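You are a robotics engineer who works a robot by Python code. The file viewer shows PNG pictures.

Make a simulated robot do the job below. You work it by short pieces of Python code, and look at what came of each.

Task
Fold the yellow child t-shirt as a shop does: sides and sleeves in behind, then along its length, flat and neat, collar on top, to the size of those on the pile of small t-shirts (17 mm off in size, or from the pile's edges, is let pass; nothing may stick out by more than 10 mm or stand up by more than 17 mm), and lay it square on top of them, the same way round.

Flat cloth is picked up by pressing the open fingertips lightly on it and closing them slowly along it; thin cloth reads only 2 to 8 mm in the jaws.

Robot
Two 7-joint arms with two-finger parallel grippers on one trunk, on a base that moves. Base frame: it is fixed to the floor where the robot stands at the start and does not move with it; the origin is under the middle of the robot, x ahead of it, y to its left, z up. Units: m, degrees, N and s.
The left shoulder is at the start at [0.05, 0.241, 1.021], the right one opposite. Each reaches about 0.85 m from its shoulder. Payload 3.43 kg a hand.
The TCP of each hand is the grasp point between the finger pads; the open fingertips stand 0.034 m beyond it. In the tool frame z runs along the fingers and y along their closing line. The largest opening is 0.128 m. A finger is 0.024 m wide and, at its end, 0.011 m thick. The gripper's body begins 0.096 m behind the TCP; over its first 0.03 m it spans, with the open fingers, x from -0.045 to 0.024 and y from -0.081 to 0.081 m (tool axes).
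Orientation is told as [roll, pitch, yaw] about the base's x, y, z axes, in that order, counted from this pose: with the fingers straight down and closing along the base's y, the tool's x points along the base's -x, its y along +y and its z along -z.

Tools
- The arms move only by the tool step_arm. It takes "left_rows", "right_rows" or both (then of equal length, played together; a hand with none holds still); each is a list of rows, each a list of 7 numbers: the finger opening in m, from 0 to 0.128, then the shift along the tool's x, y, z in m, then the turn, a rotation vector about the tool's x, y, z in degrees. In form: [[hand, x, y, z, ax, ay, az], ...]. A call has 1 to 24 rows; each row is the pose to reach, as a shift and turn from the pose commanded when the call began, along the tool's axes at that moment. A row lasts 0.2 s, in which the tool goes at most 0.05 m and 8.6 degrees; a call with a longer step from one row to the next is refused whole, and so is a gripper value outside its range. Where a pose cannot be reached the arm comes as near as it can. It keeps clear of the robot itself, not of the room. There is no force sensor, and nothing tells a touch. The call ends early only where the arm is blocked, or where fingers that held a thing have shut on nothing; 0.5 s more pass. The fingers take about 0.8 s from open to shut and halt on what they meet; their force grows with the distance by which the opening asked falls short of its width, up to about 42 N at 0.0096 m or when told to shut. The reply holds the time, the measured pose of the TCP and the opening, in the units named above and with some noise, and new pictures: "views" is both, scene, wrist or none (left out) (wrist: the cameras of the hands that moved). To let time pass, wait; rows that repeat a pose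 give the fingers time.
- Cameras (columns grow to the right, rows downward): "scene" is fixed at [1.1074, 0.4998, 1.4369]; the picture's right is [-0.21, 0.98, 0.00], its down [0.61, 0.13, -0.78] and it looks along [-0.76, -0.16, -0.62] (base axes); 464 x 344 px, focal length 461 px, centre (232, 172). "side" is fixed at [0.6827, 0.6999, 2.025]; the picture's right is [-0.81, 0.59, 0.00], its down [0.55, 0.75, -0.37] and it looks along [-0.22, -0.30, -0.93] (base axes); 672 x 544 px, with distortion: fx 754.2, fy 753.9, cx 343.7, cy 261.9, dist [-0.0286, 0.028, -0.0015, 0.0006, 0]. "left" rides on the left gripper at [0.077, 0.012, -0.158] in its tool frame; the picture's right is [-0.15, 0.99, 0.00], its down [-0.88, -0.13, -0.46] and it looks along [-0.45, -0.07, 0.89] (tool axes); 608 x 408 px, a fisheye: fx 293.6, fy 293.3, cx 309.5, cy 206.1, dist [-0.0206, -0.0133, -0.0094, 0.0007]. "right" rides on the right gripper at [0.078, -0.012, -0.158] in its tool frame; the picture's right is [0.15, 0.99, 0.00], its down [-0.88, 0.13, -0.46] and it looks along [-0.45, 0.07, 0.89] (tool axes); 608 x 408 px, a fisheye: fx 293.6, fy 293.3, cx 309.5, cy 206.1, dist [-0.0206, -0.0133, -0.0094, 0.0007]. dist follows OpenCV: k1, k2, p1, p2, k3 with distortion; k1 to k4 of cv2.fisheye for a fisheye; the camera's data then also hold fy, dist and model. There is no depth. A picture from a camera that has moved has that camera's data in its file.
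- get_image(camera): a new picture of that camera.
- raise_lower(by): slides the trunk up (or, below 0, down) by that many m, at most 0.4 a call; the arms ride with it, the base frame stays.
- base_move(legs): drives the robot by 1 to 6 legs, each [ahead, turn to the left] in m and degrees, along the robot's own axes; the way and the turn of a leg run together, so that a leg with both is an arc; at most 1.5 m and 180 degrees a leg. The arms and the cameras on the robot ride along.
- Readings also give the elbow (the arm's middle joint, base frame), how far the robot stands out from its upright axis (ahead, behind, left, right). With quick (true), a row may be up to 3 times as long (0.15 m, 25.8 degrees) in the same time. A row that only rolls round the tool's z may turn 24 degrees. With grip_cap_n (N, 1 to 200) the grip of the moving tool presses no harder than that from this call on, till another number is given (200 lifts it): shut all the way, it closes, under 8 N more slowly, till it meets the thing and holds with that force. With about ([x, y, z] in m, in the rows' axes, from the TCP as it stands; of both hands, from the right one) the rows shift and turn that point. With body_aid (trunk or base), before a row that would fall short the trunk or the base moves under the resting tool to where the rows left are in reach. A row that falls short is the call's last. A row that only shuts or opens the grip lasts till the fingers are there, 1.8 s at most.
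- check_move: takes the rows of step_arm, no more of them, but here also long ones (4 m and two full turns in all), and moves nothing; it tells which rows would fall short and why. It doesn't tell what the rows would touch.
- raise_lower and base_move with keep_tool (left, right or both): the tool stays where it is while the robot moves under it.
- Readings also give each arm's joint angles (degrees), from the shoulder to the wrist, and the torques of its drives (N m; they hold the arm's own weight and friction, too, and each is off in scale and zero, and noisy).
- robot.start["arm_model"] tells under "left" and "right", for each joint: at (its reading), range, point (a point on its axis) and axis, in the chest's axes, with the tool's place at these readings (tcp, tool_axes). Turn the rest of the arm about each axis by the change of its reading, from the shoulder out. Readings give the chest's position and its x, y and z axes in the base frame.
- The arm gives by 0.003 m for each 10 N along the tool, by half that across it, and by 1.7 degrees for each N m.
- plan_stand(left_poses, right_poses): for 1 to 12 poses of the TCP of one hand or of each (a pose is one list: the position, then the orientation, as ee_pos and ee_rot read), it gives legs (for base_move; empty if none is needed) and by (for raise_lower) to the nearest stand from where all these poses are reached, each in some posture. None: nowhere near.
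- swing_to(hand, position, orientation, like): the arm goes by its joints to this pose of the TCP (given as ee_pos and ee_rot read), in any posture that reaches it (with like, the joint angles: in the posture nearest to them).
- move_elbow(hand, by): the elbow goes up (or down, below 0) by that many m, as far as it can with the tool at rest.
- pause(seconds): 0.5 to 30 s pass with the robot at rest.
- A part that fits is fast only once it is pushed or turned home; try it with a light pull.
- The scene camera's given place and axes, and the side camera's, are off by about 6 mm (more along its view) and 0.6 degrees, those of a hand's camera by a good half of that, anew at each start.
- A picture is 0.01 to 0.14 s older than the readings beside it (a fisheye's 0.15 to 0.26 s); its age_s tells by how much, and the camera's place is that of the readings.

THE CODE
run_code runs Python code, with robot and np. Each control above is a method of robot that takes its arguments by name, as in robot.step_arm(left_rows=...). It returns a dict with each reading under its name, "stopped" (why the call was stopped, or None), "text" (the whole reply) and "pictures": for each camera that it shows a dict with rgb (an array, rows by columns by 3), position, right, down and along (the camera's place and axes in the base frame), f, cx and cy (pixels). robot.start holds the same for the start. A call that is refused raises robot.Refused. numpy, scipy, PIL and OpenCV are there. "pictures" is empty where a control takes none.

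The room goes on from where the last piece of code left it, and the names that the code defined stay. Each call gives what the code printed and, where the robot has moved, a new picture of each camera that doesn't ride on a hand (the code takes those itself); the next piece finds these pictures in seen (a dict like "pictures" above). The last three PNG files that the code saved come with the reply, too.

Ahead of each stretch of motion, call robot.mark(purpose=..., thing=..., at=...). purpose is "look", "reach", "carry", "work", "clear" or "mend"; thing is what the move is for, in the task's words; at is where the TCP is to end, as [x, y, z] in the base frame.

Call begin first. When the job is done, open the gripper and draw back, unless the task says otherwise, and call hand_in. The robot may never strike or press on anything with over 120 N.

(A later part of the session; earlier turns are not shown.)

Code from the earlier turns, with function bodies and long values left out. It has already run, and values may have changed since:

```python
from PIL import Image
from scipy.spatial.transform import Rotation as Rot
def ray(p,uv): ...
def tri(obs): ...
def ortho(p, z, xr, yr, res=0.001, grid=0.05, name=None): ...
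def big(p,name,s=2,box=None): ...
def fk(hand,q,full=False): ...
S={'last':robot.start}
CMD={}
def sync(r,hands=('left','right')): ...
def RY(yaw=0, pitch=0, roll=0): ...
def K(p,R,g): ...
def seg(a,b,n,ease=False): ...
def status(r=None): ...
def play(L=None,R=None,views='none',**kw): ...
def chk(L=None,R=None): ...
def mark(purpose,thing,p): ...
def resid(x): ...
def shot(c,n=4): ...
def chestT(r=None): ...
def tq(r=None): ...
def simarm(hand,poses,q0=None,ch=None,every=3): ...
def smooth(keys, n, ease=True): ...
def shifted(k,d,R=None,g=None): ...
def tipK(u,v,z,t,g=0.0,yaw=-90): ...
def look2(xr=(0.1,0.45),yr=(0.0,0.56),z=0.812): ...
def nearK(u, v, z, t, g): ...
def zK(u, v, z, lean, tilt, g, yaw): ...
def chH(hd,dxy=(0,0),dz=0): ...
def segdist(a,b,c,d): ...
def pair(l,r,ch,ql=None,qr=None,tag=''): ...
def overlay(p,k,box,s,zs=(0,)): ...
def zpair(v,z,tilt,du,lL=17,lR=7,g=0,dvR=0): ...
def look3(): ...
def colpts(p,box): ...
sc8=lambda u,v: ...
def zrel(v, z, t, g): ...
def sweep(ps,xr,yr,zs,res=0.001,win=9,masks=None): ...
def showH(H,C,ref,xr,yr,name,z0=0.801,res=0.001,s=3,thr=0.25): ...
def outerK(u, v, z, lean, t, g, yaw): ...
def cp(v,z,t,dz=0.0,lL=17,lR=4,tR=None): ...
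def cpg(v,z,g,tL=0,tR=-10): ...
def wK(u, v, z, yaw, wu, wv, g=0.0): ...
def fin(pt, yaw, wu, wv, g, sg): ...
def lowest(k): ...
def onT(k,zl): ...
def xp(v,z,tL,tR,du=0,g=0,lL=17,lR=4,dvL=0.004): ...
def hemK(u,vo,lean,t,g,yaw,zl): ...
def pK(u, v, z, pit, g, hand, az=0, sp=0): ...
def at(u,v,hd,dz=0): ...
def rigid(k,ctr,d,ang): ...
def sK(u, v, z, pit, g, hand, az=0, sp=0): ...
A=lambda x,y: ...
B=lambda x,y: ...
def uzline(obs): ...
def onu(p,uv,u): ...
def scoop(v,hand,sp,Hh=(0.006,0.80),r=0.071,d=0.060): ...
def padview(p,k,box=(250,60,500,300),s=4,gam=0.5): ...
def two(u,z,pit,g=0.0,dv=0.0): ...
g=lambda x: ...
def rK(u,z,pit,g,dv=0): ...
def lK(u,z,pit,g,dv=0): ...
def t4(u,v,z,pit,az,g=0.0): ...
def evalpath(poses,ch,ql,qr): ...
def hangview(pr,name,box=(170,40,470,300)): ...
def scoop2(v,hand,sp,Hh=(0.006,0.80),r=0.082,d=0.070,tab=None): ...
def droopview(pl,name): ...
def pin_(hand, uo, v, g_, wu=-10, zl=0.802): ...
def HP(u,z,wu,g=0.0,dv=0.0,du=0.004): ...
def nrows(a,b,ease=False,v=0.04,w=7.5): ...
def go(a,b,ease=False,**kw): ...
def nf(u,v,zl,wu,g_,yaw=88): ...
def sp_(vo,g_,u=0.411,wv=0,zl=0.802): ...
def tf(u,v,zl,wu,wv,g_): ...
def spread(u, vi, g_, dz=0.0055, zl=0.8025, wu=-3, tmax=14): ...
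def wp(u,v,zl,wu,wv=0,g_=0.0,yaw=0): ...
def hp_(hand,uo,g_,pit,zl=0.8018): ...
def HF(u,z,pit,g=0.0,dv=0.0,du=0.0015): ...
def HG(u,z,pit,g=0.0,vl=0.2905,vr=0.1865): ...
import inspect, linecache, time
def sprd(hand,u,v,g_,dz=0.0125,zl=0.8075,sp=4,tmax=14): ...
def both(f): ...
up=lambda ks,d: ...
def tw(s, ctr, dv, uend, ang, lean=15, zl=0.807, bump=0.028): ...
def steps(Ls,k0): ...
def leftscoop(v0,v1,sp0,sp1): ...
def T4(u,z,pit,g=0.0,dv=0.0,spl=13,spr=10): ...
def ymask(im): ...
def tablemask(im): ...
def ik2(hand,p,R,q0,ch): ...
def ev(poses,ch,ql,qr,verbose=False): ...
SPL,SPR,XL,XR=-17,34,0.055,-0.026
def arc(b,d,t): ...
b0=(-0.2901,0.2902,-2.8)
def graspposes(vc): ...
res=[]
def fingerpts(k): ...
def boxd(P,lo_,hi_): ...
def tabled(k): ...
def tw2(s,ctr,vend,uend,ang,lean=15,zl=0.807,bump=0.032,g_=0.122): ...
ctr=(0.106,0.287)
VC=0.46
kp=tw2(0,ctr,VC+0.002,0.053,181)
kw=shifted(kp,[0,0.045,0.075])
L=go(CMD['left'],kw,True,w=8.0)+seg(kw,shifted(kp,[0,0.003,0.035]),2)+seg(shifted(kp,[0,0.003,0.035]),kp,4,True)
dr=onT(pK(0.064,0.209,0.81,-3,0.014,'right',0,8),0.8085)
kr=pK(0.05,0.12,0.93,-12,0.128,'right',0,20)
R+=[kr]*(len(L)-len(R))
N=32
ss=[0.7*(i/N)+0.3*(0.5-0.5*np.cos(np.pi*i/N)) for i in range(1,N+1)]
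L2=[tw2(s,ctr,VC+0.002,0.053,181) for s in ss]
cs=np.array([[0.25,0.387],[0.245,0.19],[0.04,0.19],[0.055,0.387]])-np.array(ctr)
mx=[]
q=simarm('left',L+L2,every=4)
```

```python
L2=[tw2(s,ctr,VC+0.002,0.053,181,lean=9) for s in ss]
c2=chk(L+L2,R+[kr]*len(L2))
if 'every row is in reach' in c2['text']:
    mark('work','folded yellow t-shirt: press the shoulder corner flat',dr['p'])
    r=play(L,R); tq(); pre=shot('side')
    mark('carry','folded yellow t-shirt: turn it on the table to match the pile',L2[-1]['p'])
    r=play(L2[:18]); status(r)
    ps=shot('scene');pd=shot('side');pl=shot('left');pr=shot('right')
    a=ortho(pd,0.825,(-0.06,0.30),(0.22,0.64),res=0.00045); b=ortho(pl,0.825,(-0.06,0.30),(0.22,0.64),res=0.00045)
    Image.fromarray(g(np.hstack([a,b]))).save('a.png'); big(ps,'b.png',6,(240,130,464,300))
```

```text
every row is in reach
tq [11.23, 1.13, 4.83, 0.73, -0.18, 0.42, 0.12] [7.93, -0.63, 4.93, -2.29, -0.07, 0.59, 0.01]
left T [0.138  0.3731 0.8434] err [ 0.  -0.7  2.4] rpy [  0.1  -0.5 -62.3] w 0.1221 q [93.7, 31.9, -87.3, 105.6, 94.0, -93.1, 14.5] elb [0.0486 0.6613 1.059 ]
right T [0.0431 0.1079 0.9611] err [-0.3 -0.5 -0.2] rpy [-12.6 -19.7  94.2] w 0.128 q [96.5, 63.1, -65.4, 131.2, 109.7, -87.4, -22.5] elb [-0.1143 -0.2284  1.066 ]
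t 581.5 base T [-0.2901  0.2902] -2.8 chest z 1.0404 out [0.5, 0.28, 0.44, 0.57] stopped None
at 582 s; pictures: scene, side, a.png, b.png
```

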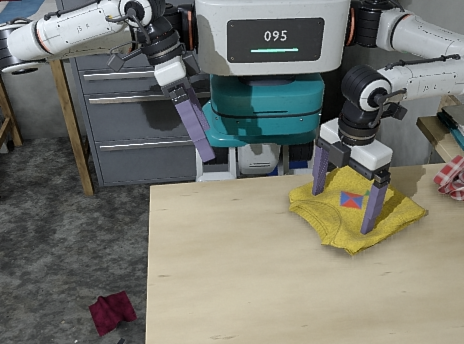

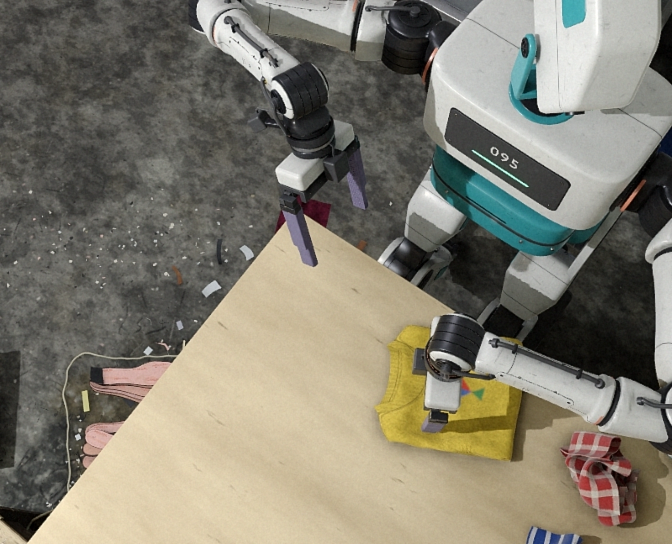

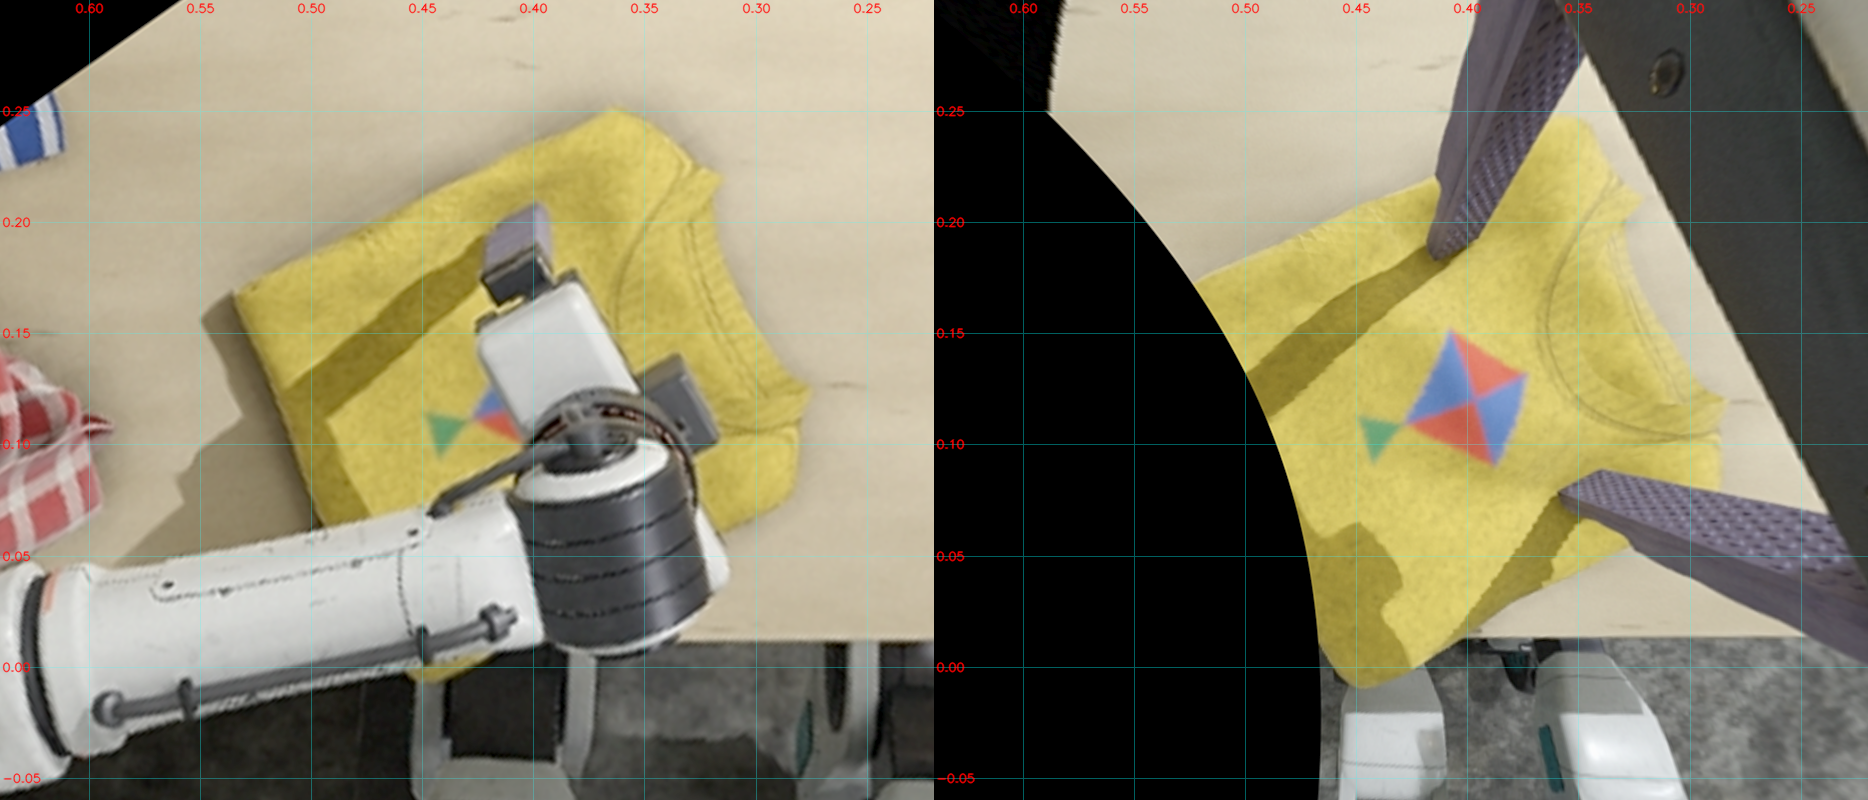

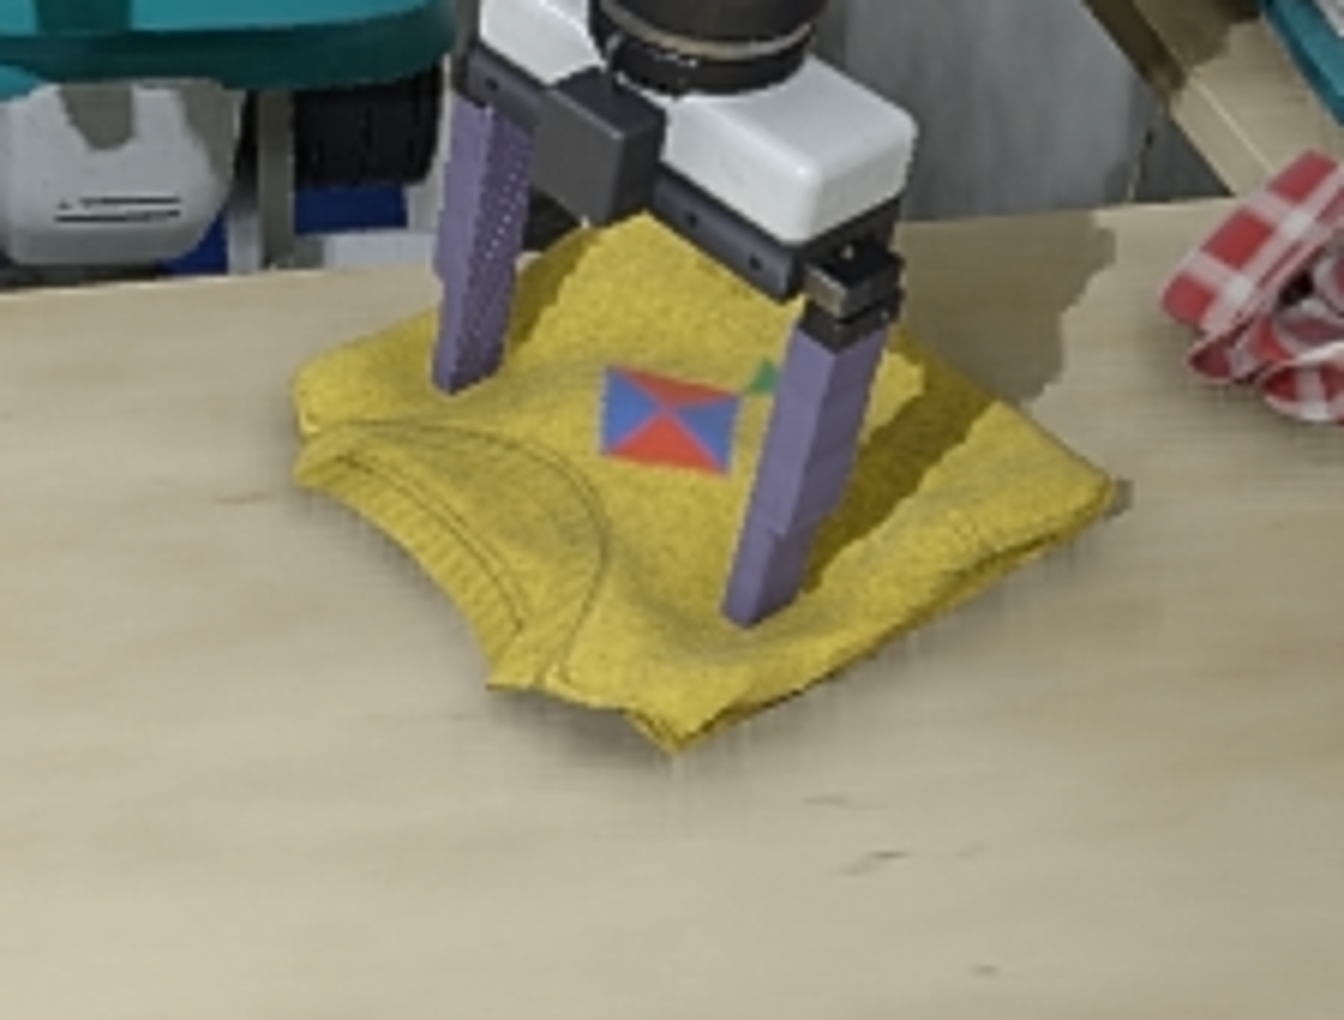

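```python
r=play(L2[18:]); tq(); status(r)
if not r['stopped']:
    mark('reach','yellow t-shirt: fold end',[-0.05,0.43,0.80])
    r=robot.base_move(legs=[[-0.275,12]],keep_tool='left'); S['last']=r; status(r); tq()
ps=shot('scene');pd=shot('side');pl=shot('left');pr=shot('right')
a=ortho(pd,0.825,(-0.16,0.20),(0.28,0.64),res=0.0004); b=ortho(pl,0.825,(-0.16,0.20),(0.28,0.64),res=0.0004)
Image.fromarray(g(np.hstack([a,b]))).save('a.png')
Image.fromarray(np.hstack([pl['rgb'],pr['rgb']])).resize((1824,612),Image.BICUBIC).save('c.png')
```

```text
tq [8.22, 0.92, 4.18, 0.66, 0.31, 0.0, 0.1] [8.65, -0.86, 4.95, -2.64, -0.02, 0.52, 0.0]
left T [0.0483 0.4614 0.8442] err [ 0.6 -0.5  1.7] rpy [-0.1 -9.1  1. ] w 0.1218 q [94.7, 54.6, -86.5, 138.5, 88.2, -92.4, 87.7] elb [-0.0237  0.7597  1.06  ]
right T [0.0432 0.108  0.961 ] err [-0.2 -0.4 -0.3] rpy [-12.5 -19.7  94.2] w 0.128 q [96.3, 63.2, -65.6, 131.4, 109.4, -87.1, -22.6] elb [-0.1146 -0.2294  1.068 ]
t 584.6 base T [-0.2901  0.2902] -2.8 chest z 1.0427 out [0.43, 0.28, 0.54, 0.58] stopped None
left T [0.0482 0.4626 0.845 ] err [0.5 0.7 2.5] rpy [ 0.2 -9.   1. ] w 0.1218 q [92.5, 8.9, -87.1, 49.0, 84.7, -86.6, 32.0] elb [-0.2546  0.5982  1.057 ]
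right T [-0.2009  0.1667  0.9612] err [-244.2   58.3   -0.1] rpy [-12.7 -19.7 106.2] w 0.128 q [96.2, 63.3, -65.3, 131.5, 109.4, -87.2, -22.5] elb [-0.2849 -0.196   1.067 ]
t 590.8 base T [-0.568   0.2739] 9.1 chest z 1.0423 out [0.67, 0.28, 0.33, 0.58] stopped None
tq [15.61, -0.02, 4.49, 1.08, 0.19, 0.65, 0.07] [7.96, -0.35, 5.05, -2.73, 0.03, 0.58, 0.03]
at 592 s; pictures: scene, side, a.png, c.png
```

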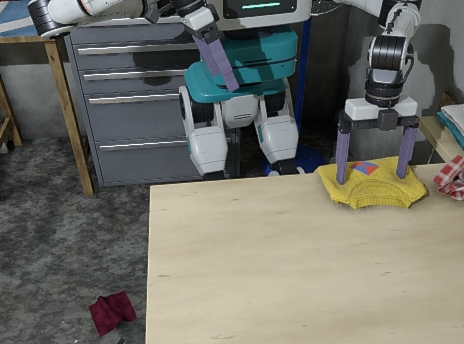

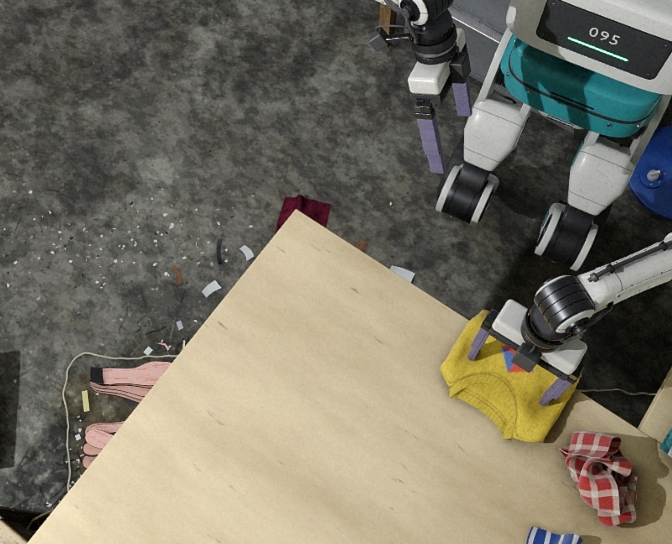

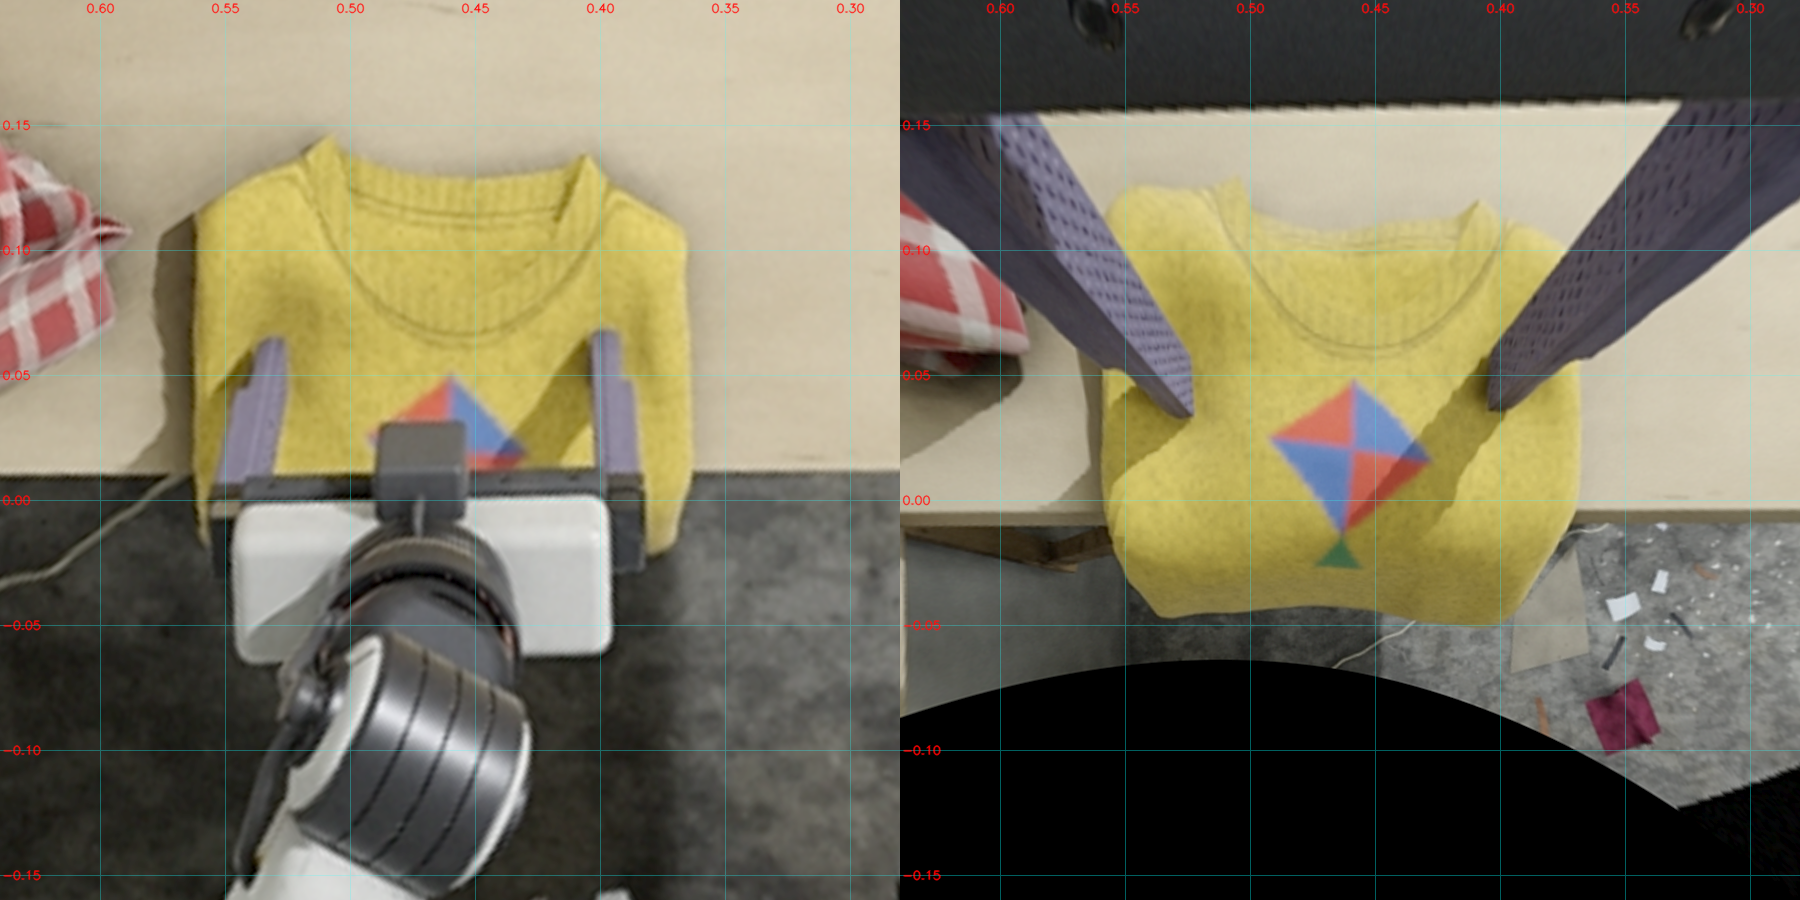

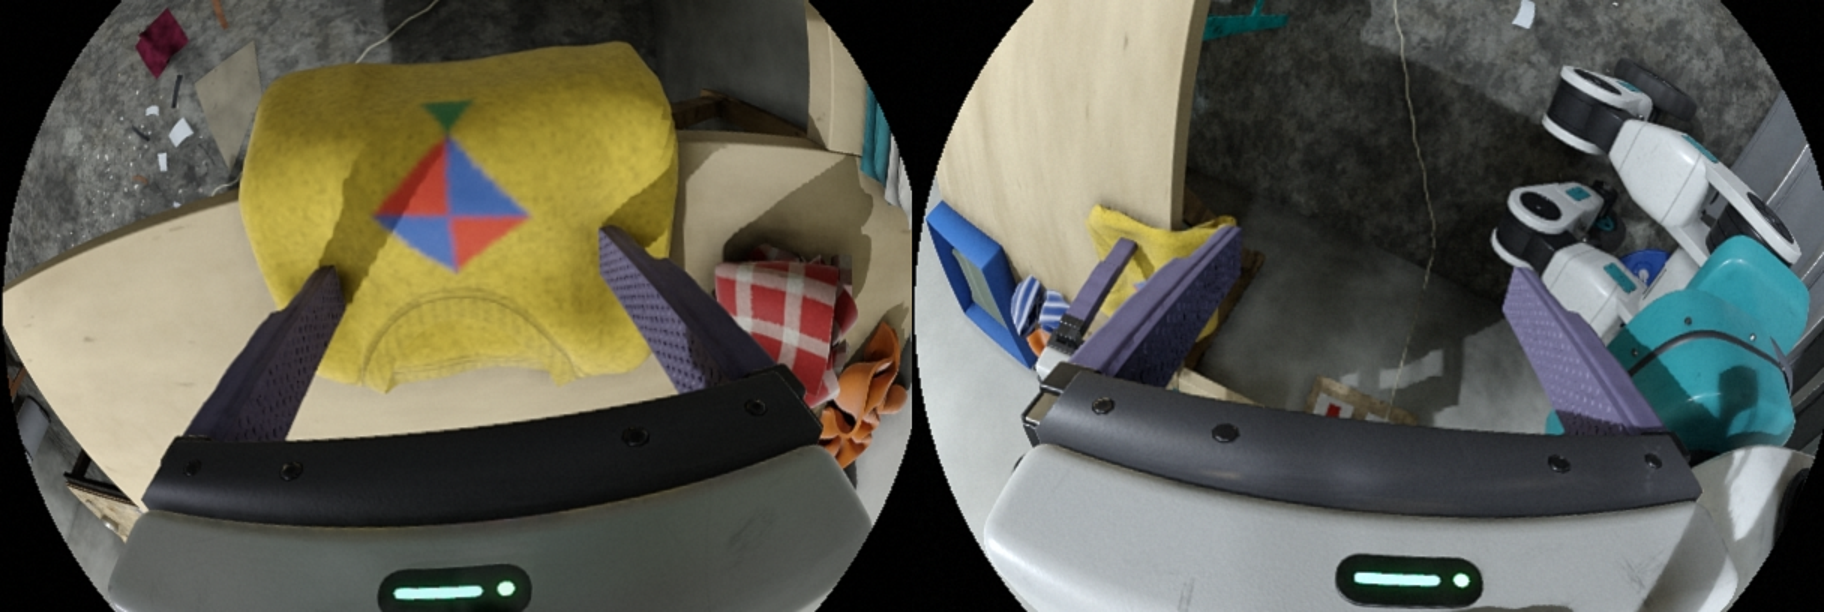

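```python
sync(r); CMD['left']['g']=0.122; CMD['right']['g']=0.128
VC=0.463; vr=VC+XR; vl=VC+XL
k1=sK(-0.09,vr,0.70,-98,0.128,'right',0,SPR)
km=pK(-0.11,vr-0.12,0.83,-34,0.128,'right',0,SPR-6); km2=pK(-0.09,vr-0.05,0.775,-68,0.128,'right',0,SPR)
R=seg(CMD['right'],km,6)+seg(km,km2,6)+seg(km2,k1,6,True)
print(steps(R,CMD['right']))
print('table',[round(float(tabled(k)),3) for k in R]); print('cloth',[round(float(boxd(fingerpts(k),(-0.055,0.36,0.725),(0.02,0.565,0.83))),3) for k in R])
c=chk(None,R)
if 'every row is in reach' in c['text'] and min(boxd(fingerpts(k),(-0.055,0.36,0.725),(0.02,0.565,0.83)) for k in R)>0.004:
    mark('reach','yellow t-shirt: fold end',k1['p'])
    r=play(None,R); status(r)
    pl=shot('left');pr=shot('right'); big(pr,'a.png',3); big(pl,'b.png',3)
```

```text
(np.float64(0.03110738013393233), np.float64(6.249999999999998))
table [0.173, 0.155, 0.137, 0.119, 0.102, 0.085, 0.082, 0.08, 0.077, 0.076, 0.075, 0.074, 0.078, 0.085, 0.092, 0.1, 0.108, 0.112]
cloth [0.182, 0.155, 0.129, 0.103, 0.077, 0.052, 0.042, 0.033, 0.025, 0.014, 0.008, 0.005, 0.009, 0.016, 0.024, 0.033, 0.039, 0.037]
every row is in reach
left T [0.048  0.4628 0.8459] err [-0.1  0.3  0.9] rpy [ 0.1 -8.9  1. ] w 0.1221 q [92.5, 9.0, -87.0, 49.1, 84.8, -86.6, 32.0] elb [-0.2556  0.5985  1.057 ]
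right T [-0.1268  0.418   0.7592] err [ 0.   0.  -0.3] rpy [-96.8   4.5 123.6] w 0.128 q [52.0, 14.6, -113.2, 99.4, -56.2, -79.7, 17.7] elb [-0.2374  0.0223  0.849 ]
t 597.8 base T [-0.568   0.2739] 9.1 chest z 1.043 out [0.67, 0.28, 0.33, 0.36] stopped None
at 598 s; pictures: scene, side, a.png, b.png
```

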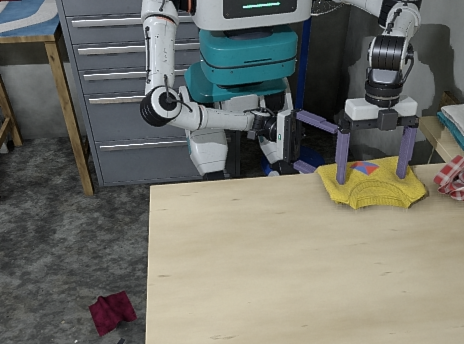

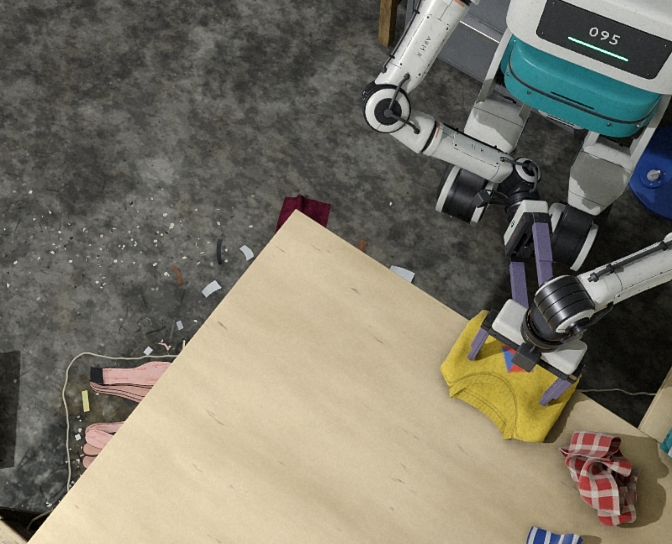

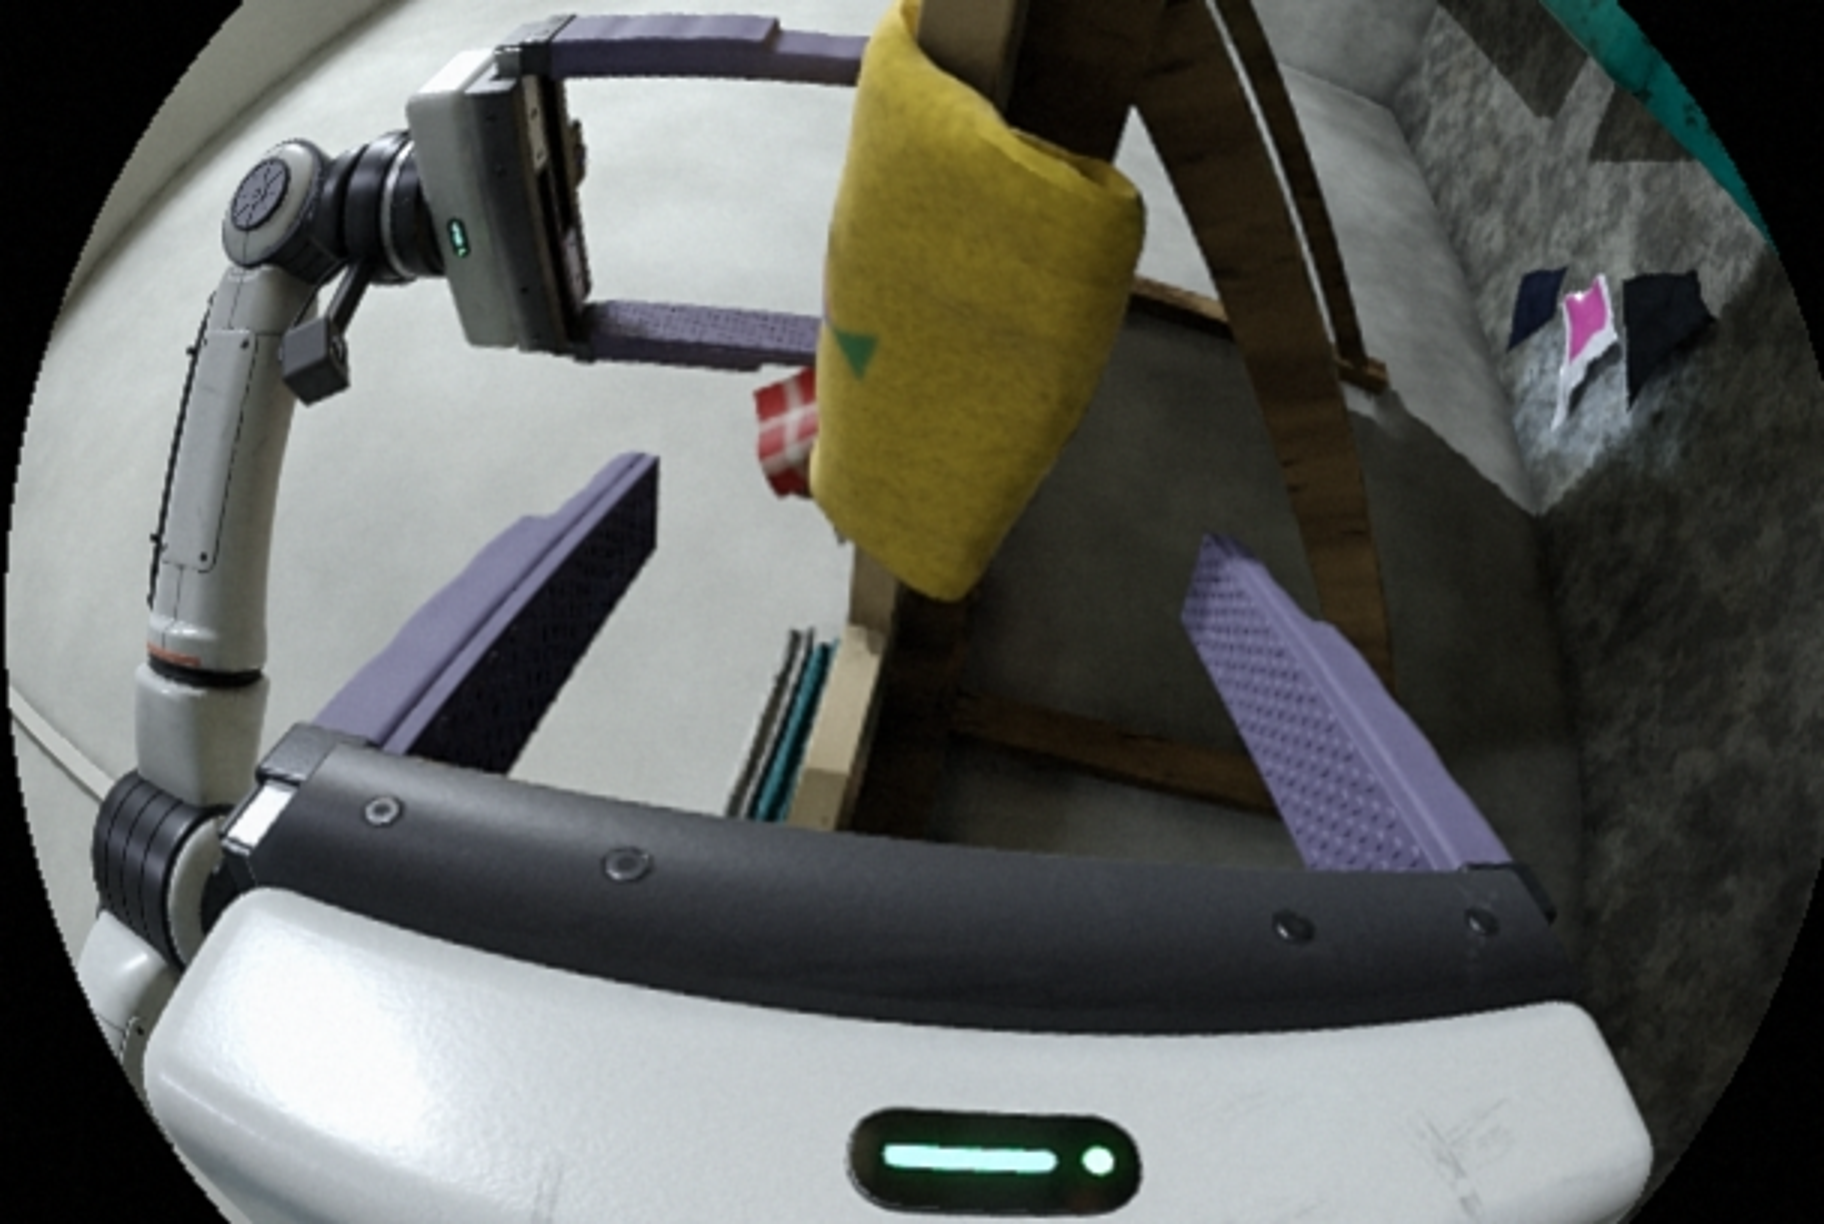

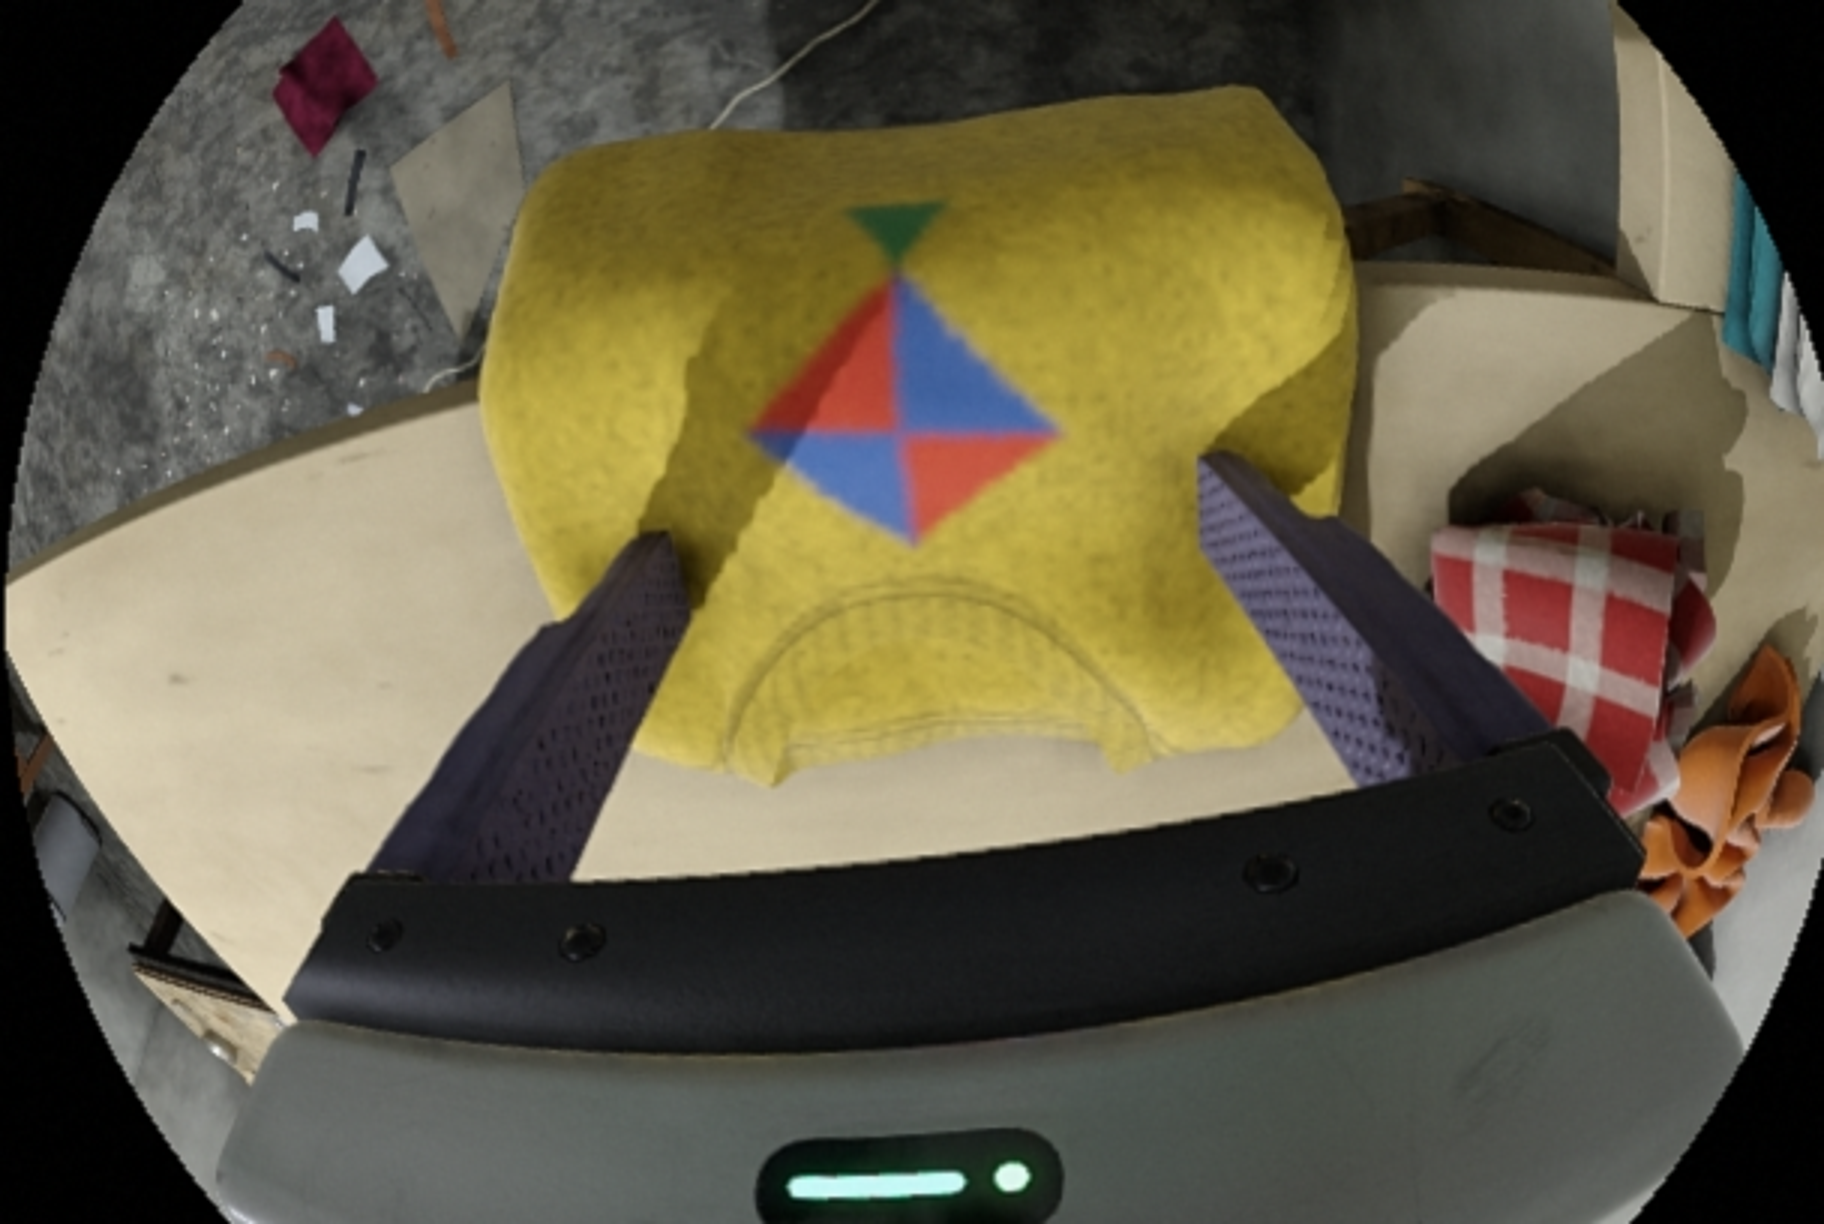

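```python
print(tri([(pr,np.array([380,66.])),(pl,np.array([185,54.]))]),tri([(pr,np.array([315,198.5])),(pl,np.array([418,30.]))]))
def onu(p,uv,u):
    d=ray(p,np.array(uv,float))[0]; t=(u-p['position'][0])/d[0]; return np.round(p['position']+t*d,3)
for uv in [(378,33),(402,85),(430,190),(445,235),(335,40),(371,53)]:
    print(uv,[onu(pr,uv,u).tolist() for u in (0.008,0.069,0.10)])
for uv in [(470,60),(449,69),(535,89)]:
    print('L',uv,[onu(pl,uv,u).tolist() for u in (0.008,0.069,0.10)])
print(pr['position'],pl['position'])
```

```text
(array([-0.0468,  0.367 ,  0.7382]), [array([-0., -0.]), array([-0., -0.])]) (array([-0.0404,  0.5618,  0.7564]), [array([-0.8,  1.7]), array([-1.3,  2. ])])
(378, 33) [[0.008, 0.367, 0.741], [0.069, 0.394, 0.737], [0.1, 0.407, 0.734]]
(402, 85) [[0.008, 0.411, 0.707], [0.069, 0.449, 0.693], [0.1, 0.469, 0.686]]
(430, 190) [[0.008, 0.545, 0.616], [0.069, 0.619, 0.577], [0.1, 0.657, 0.558]]
(445, 235) [[0.008, 0.643, 0.536], [0.069, 0.744, 0.476], [0.1, 0.795, 0.445]]
(335, 40) [[0.008, 0.385, 0.774], [0.069, 0.416, 0.778], [0.1, 0.432, 0.78]]
(371, 53) [[0.008, 0.388, 0.742], [0.069, 0.42, 0.737], [0.1, 0.437, 0.735]]
L (470, 60) [[0.008, 0.72, 0.584], [0.069, 0.969, 0.177], [0.1, 1.096, -0.029]]
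L (449, 69) [[0.008, 0.636, 0.671], [0.069, 0.802, 0.352], [0.1, 0.886, 0.189]]
L (535, 89) [[0.008, 0.719, 0.741], [0.069, 0.967, 0.492], [0.1, 1.094, 0.365]]
[-0.2183  0.2688  0.7596] [-0.0531  0.4699  0.9912]
at 598 s; pictures: none, as the robot has not moved
```

```python
kin=sK(0.034,vr,0.734,-102,0.126,'right',0,SPR)
R=seg(CMD['right'],kin,6,True)+scoop2(vr,'right',SPR,Hh=(0.001,0.80),tab=[(35,12,0.112),(45,11,0.102),(55,10,0.09),(65,8,0.078),(77,5,0.066),(90,2,0.054)])+[sK(-0.013,vr,0.803,-91,0.046,'right',0,SPR)]
print(steps(R,CMD['right']),'table',[round(float(tabled(k)),3) for k in R])
c=chk(None,R)
if 'every row is in reach' in c['text']:
    mark('reach','yellow t-shirt: fold end',R[-1]['p'])
    r=play(None,R); status(r)
    pl=shot('left');pr=shot('right')
    Image.fromarray(padview(pr,CMD['right'],(200,60,450,300),5,0.6)).save('a.png')
    Image.fromarray(np.hstack([pl['rgb'],pr['rgb']])).resize((1824,612),Image.BICUBIC).save('c.png')
```

```text
(np.float64(0.025815435266088926), np.float64(3.0000000000000093)) table [0.1, 0.084, 0.067, 0.053, 0.043, 0.028, 0.029, 0.021, 0.012, 0.006, 0.01, 0.012, 0.014]
every row is in reach
left T [0.048  0.4628 0.8457] err [-0.1  0.3  0.7] rpy [ 0.1 -8.9  1. ] w 0.1221 q [92.5, 9.0, -87.0, 49.1, 84.8, -86.7, 32.0] elb [-0.2556  0.5985  1.057 ]
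right T [-0.0418  0.4179  0.8252] err [-0.2 -0.1 -0.3] rpy [-90.9   0.6 124. ] w 0.0459 q [64.6, 19.9, -104.8, 104.1, -37.3, -67.7, 16.3] elb [-0.2024  0.0009  0.91  ]
t 600.6 base T [-0.568   0.2739] 9.1 chest z 1.0424 out [0.67, 0.28, 0.33, 0.39] stopped None
at 601 s; pictures: scene, side, a.png, c.png
```

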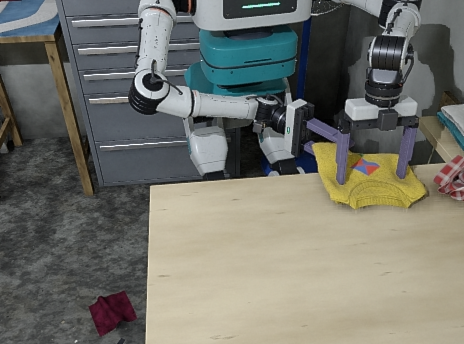

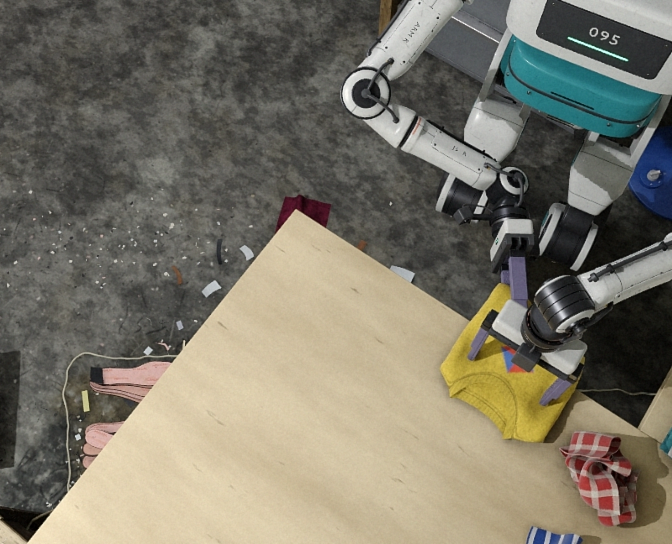

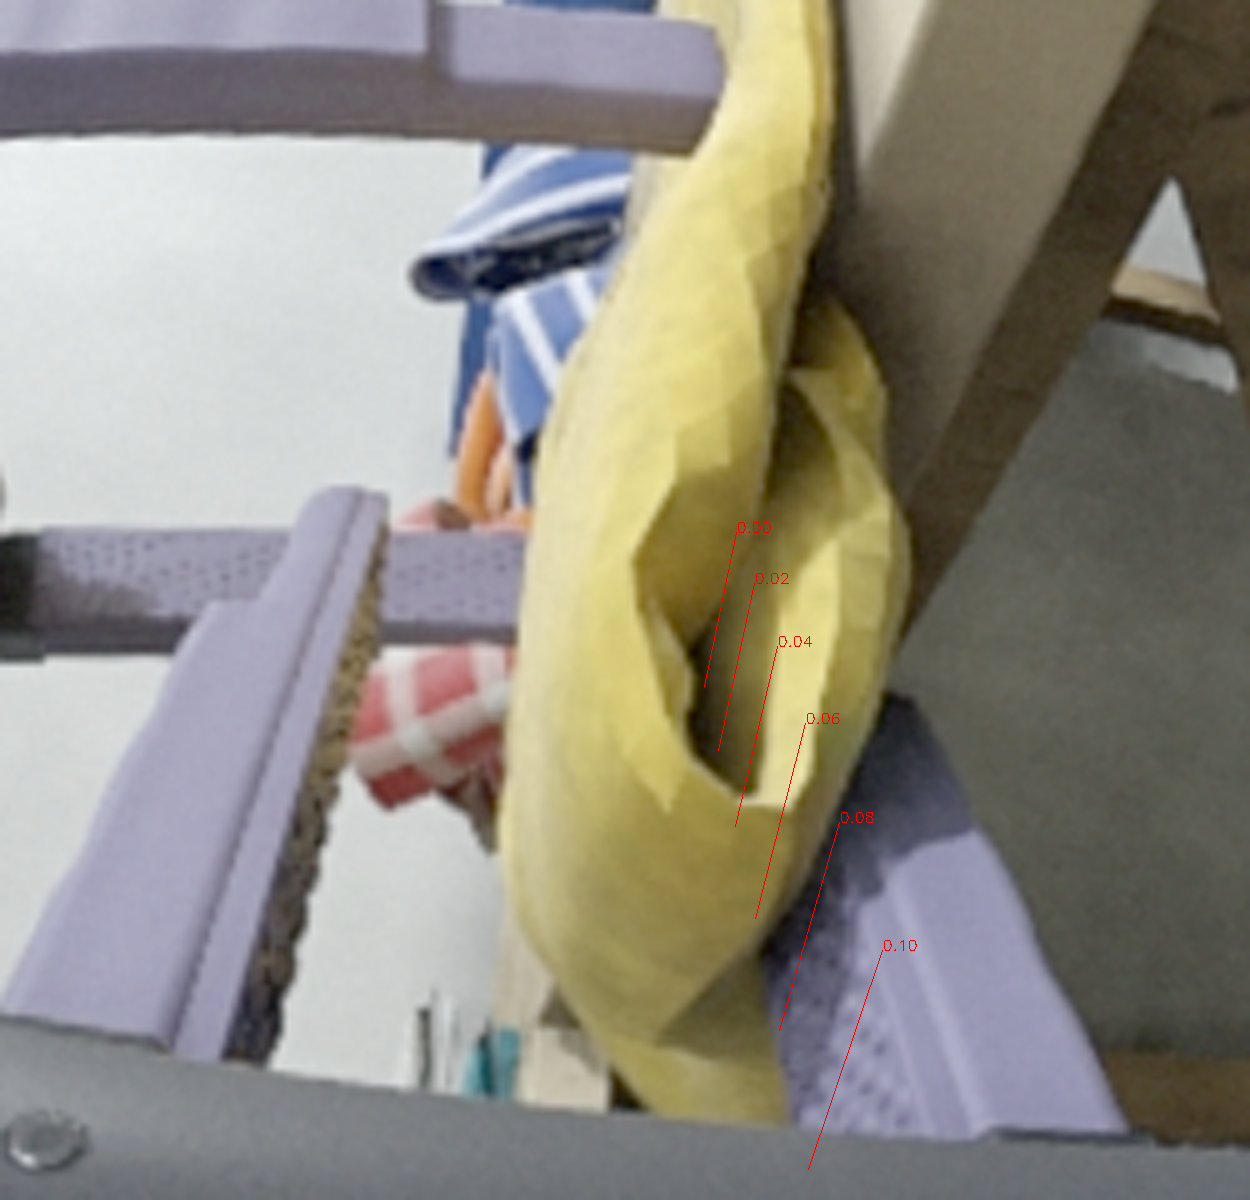

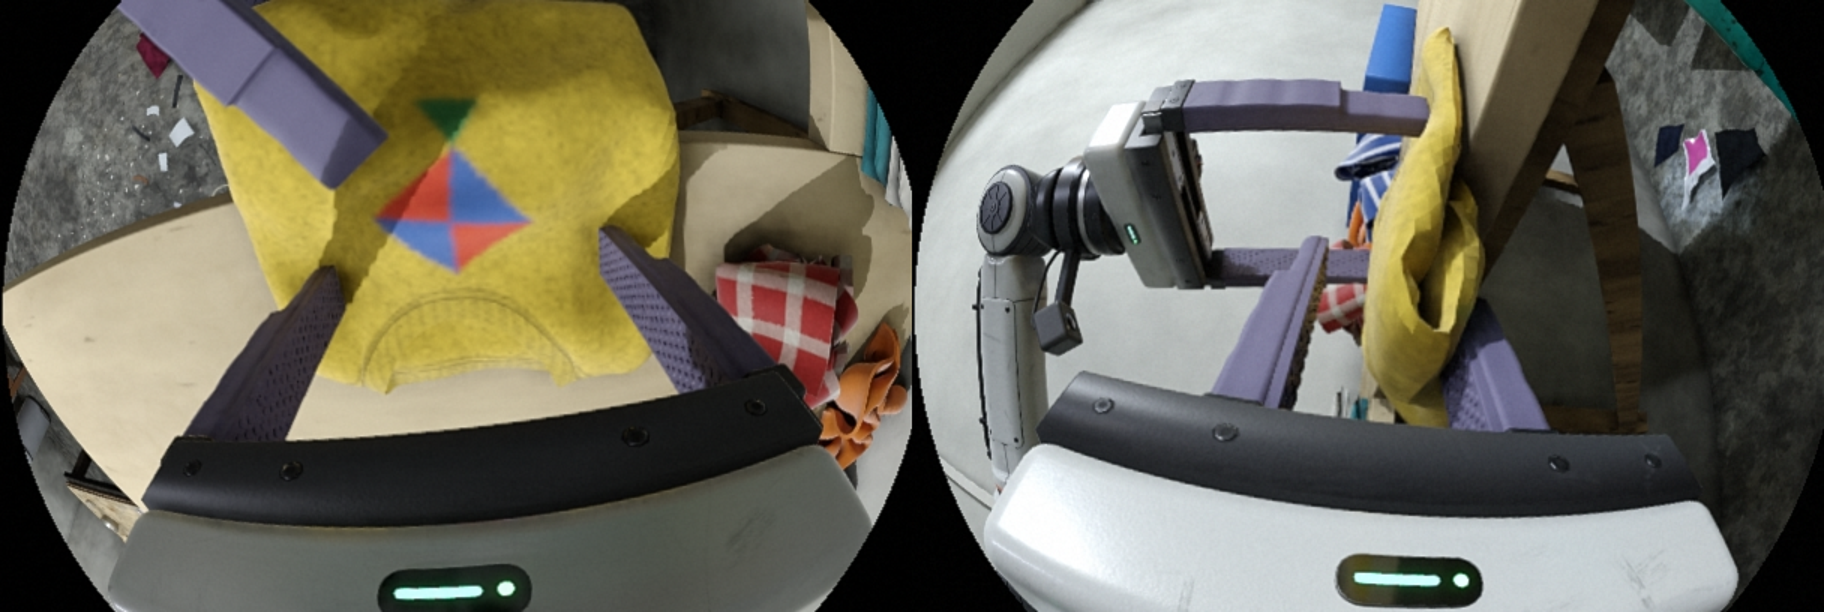

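```python
def campts(k,hand):
    s=1 if hand=='left' else -1
    return np.array([k['p']+k['R']@[x_,s*0.012+y_,z_] for x_ in(0.06,0.108) for y_ in(-0.02,0.02) for z_ in(-0.148,-0.19)])
def allpts(k,hand): 
    wr=np.array([k['p']+k['R']@[0.05*np.cos(a),0.05*np.sin(a),z_] for a in np.linspace(0,6.28,9) for z_ in(-0.17,-0.24)])
    return np.vstack([fingerpts(k),campts(k,hand),wr])
def roomd(k,hand):
    P=allpts(k,hand); return min(boxd(P,(0.008,0,0.778),(0.8,0.93,0.801)),boxd(P,(0.069,0,0.70),(0.1,0.93,0.78)),boxd(P,(-0.194,0.683,0.76),(0.01,0.93,0.801)),boxd(P,(0.04,0.59,0.8),(0.17,0.75,0.865)))
kc=pK(-0.015,vr,0.813,-91,0.02,'right',0,SPR)
k0=CMD['left']
kb=pK(-0.045,vl+0.08,0.885,-25,0.128,'left',0,-6); kb2=pK(-0.06,vl+0.085,0.79,-62,0.128,'left',0,-14)
k1=sK(-0.06,vl+0.08,0.722,-98,0.128,'left',0,SPL)
L=seg(k0,shifted(k0,[0,0,0.05]),2)+go(shifted(k0,[0,0,0.05]),kb,w=8)+seg(kb,kb2,6)+seg(kb2,k1,6,True)
print(steps(L,k0),[round(float(roomd(k,'left')),3) for k in L])
print('cloth',[round(float(boxd(fingerpts(k),(-0.09,0.36,0.74),(0.14,0.565,0.835))),3) for k in L])
mark('reach','yellow t-shirt: grasp the fold end',kc['p'])
r=play(None,seg(CMD['right'],kc,2),grip_cap_n=200)
r=robot.step_arm(right_rows=[[0.0,0,0,0,0,0,0]],grip_cap_n=10); S['last']=r; CMD['right']['g']=0.0; status(r)
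c=chk(L)
if 0.002<r['right_gripper_width']<0.016 and 'every row is in reach' in c['text'] and min(roomd(k,'left') for k in L[2:])>0.012:
    mark('reach','yellow t-shirt: fold end',k1['p'])
    r=play(L,grip_cap_n=200); status(r)
pl=shot('left');pr=shot('right'); pd=shot('side')
a=ortho(pd,0.815,(-0.16,0.20),(0.28,0.64),res=0.0004,grid=0.02); Image.fromarray(g(a)).save('b.png')
Image.fromarray(np.hstack([pl['rgb'],pr['rgb']])).resize((1824,612),Image.BICUBIC).save('c.png')
```

```text
(np.float64(0.025000000000000022), np.float64(8.303161243617241)) [0.033, 0.055, 0.041, 0.029, 0.021, 0.019, 0.023, 0.026, 0.032, 0.037, 0.042, 0.047, 0.053, 0.046, 0.042, 0.041, 0.045, 0.052, 0.057, 0.061, 0.067, 0.075, 0.081, 0.082, 0.083]
cloth [0.0, 0.024, 0.023, 0.021, 0.019, 0.018, 0.017, 0.016, 0.016, 0.016, 0.017, 0.02, 0.033, 0.024, 0.024, 0.024, 0.024, 0.024, 0.025, 0.024, 0.022, 0.021, 0.022, 0.02, 0.02]
left T [0.048  0.4628 0.8457] err [-0.1  0.3  0.7] rpy [ 0.1 -8.9  1. ] w 0.1221 q [92.5, 9.0, -87.0, 49.1, 84.8, -86.7, 32.0] elb [-0.2556  0.5985  1.057 ]
right T [-0.0437  0.418   0.8124] err [-0.5 -0.  -0.1] rpy [-91.    0.7 123.9] w 0.0109 q [63.1, 19.5, -105.4, 102.5, -39.4, -67.6, 17.4] elb [-0.2049  0.0028  0.902 ]
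t 603.7 base T [-0.568   0.2739] 9.1 chest z 1.0424 out [0.67, 0.28, 0.33, 0.39] stopped None
every row is in reach
left T [-0.1011  0.5877  0.7806] err [ 0.  -0.3 -0.3] rpy [ 97.5  -2.3 -73.1] w 0.1251 q [56.4, 46.2, -112.8, 112.2, -50.8, -95.1, 31.7] elb [-0.406   0.7593  0.911 ]
right T [-0.0439  0.4181  0.8123] err [-0.7  0.1 -0.2] rpy [-91.    0.6 124. ] w 0.0109 q [63.0, 19.5, -105.4, 102.5, -39.4, -67.6, 17.5] elb [-0.2059  0.0032  0.903 ]
t 609.7 base T [-0.568   0.2739] 9.1 chest z 1.0429 out [0.58, 0.28, 0.52, 0.39] stopped None
at 610 s; pictures: scene, side, b.png, c.png
```

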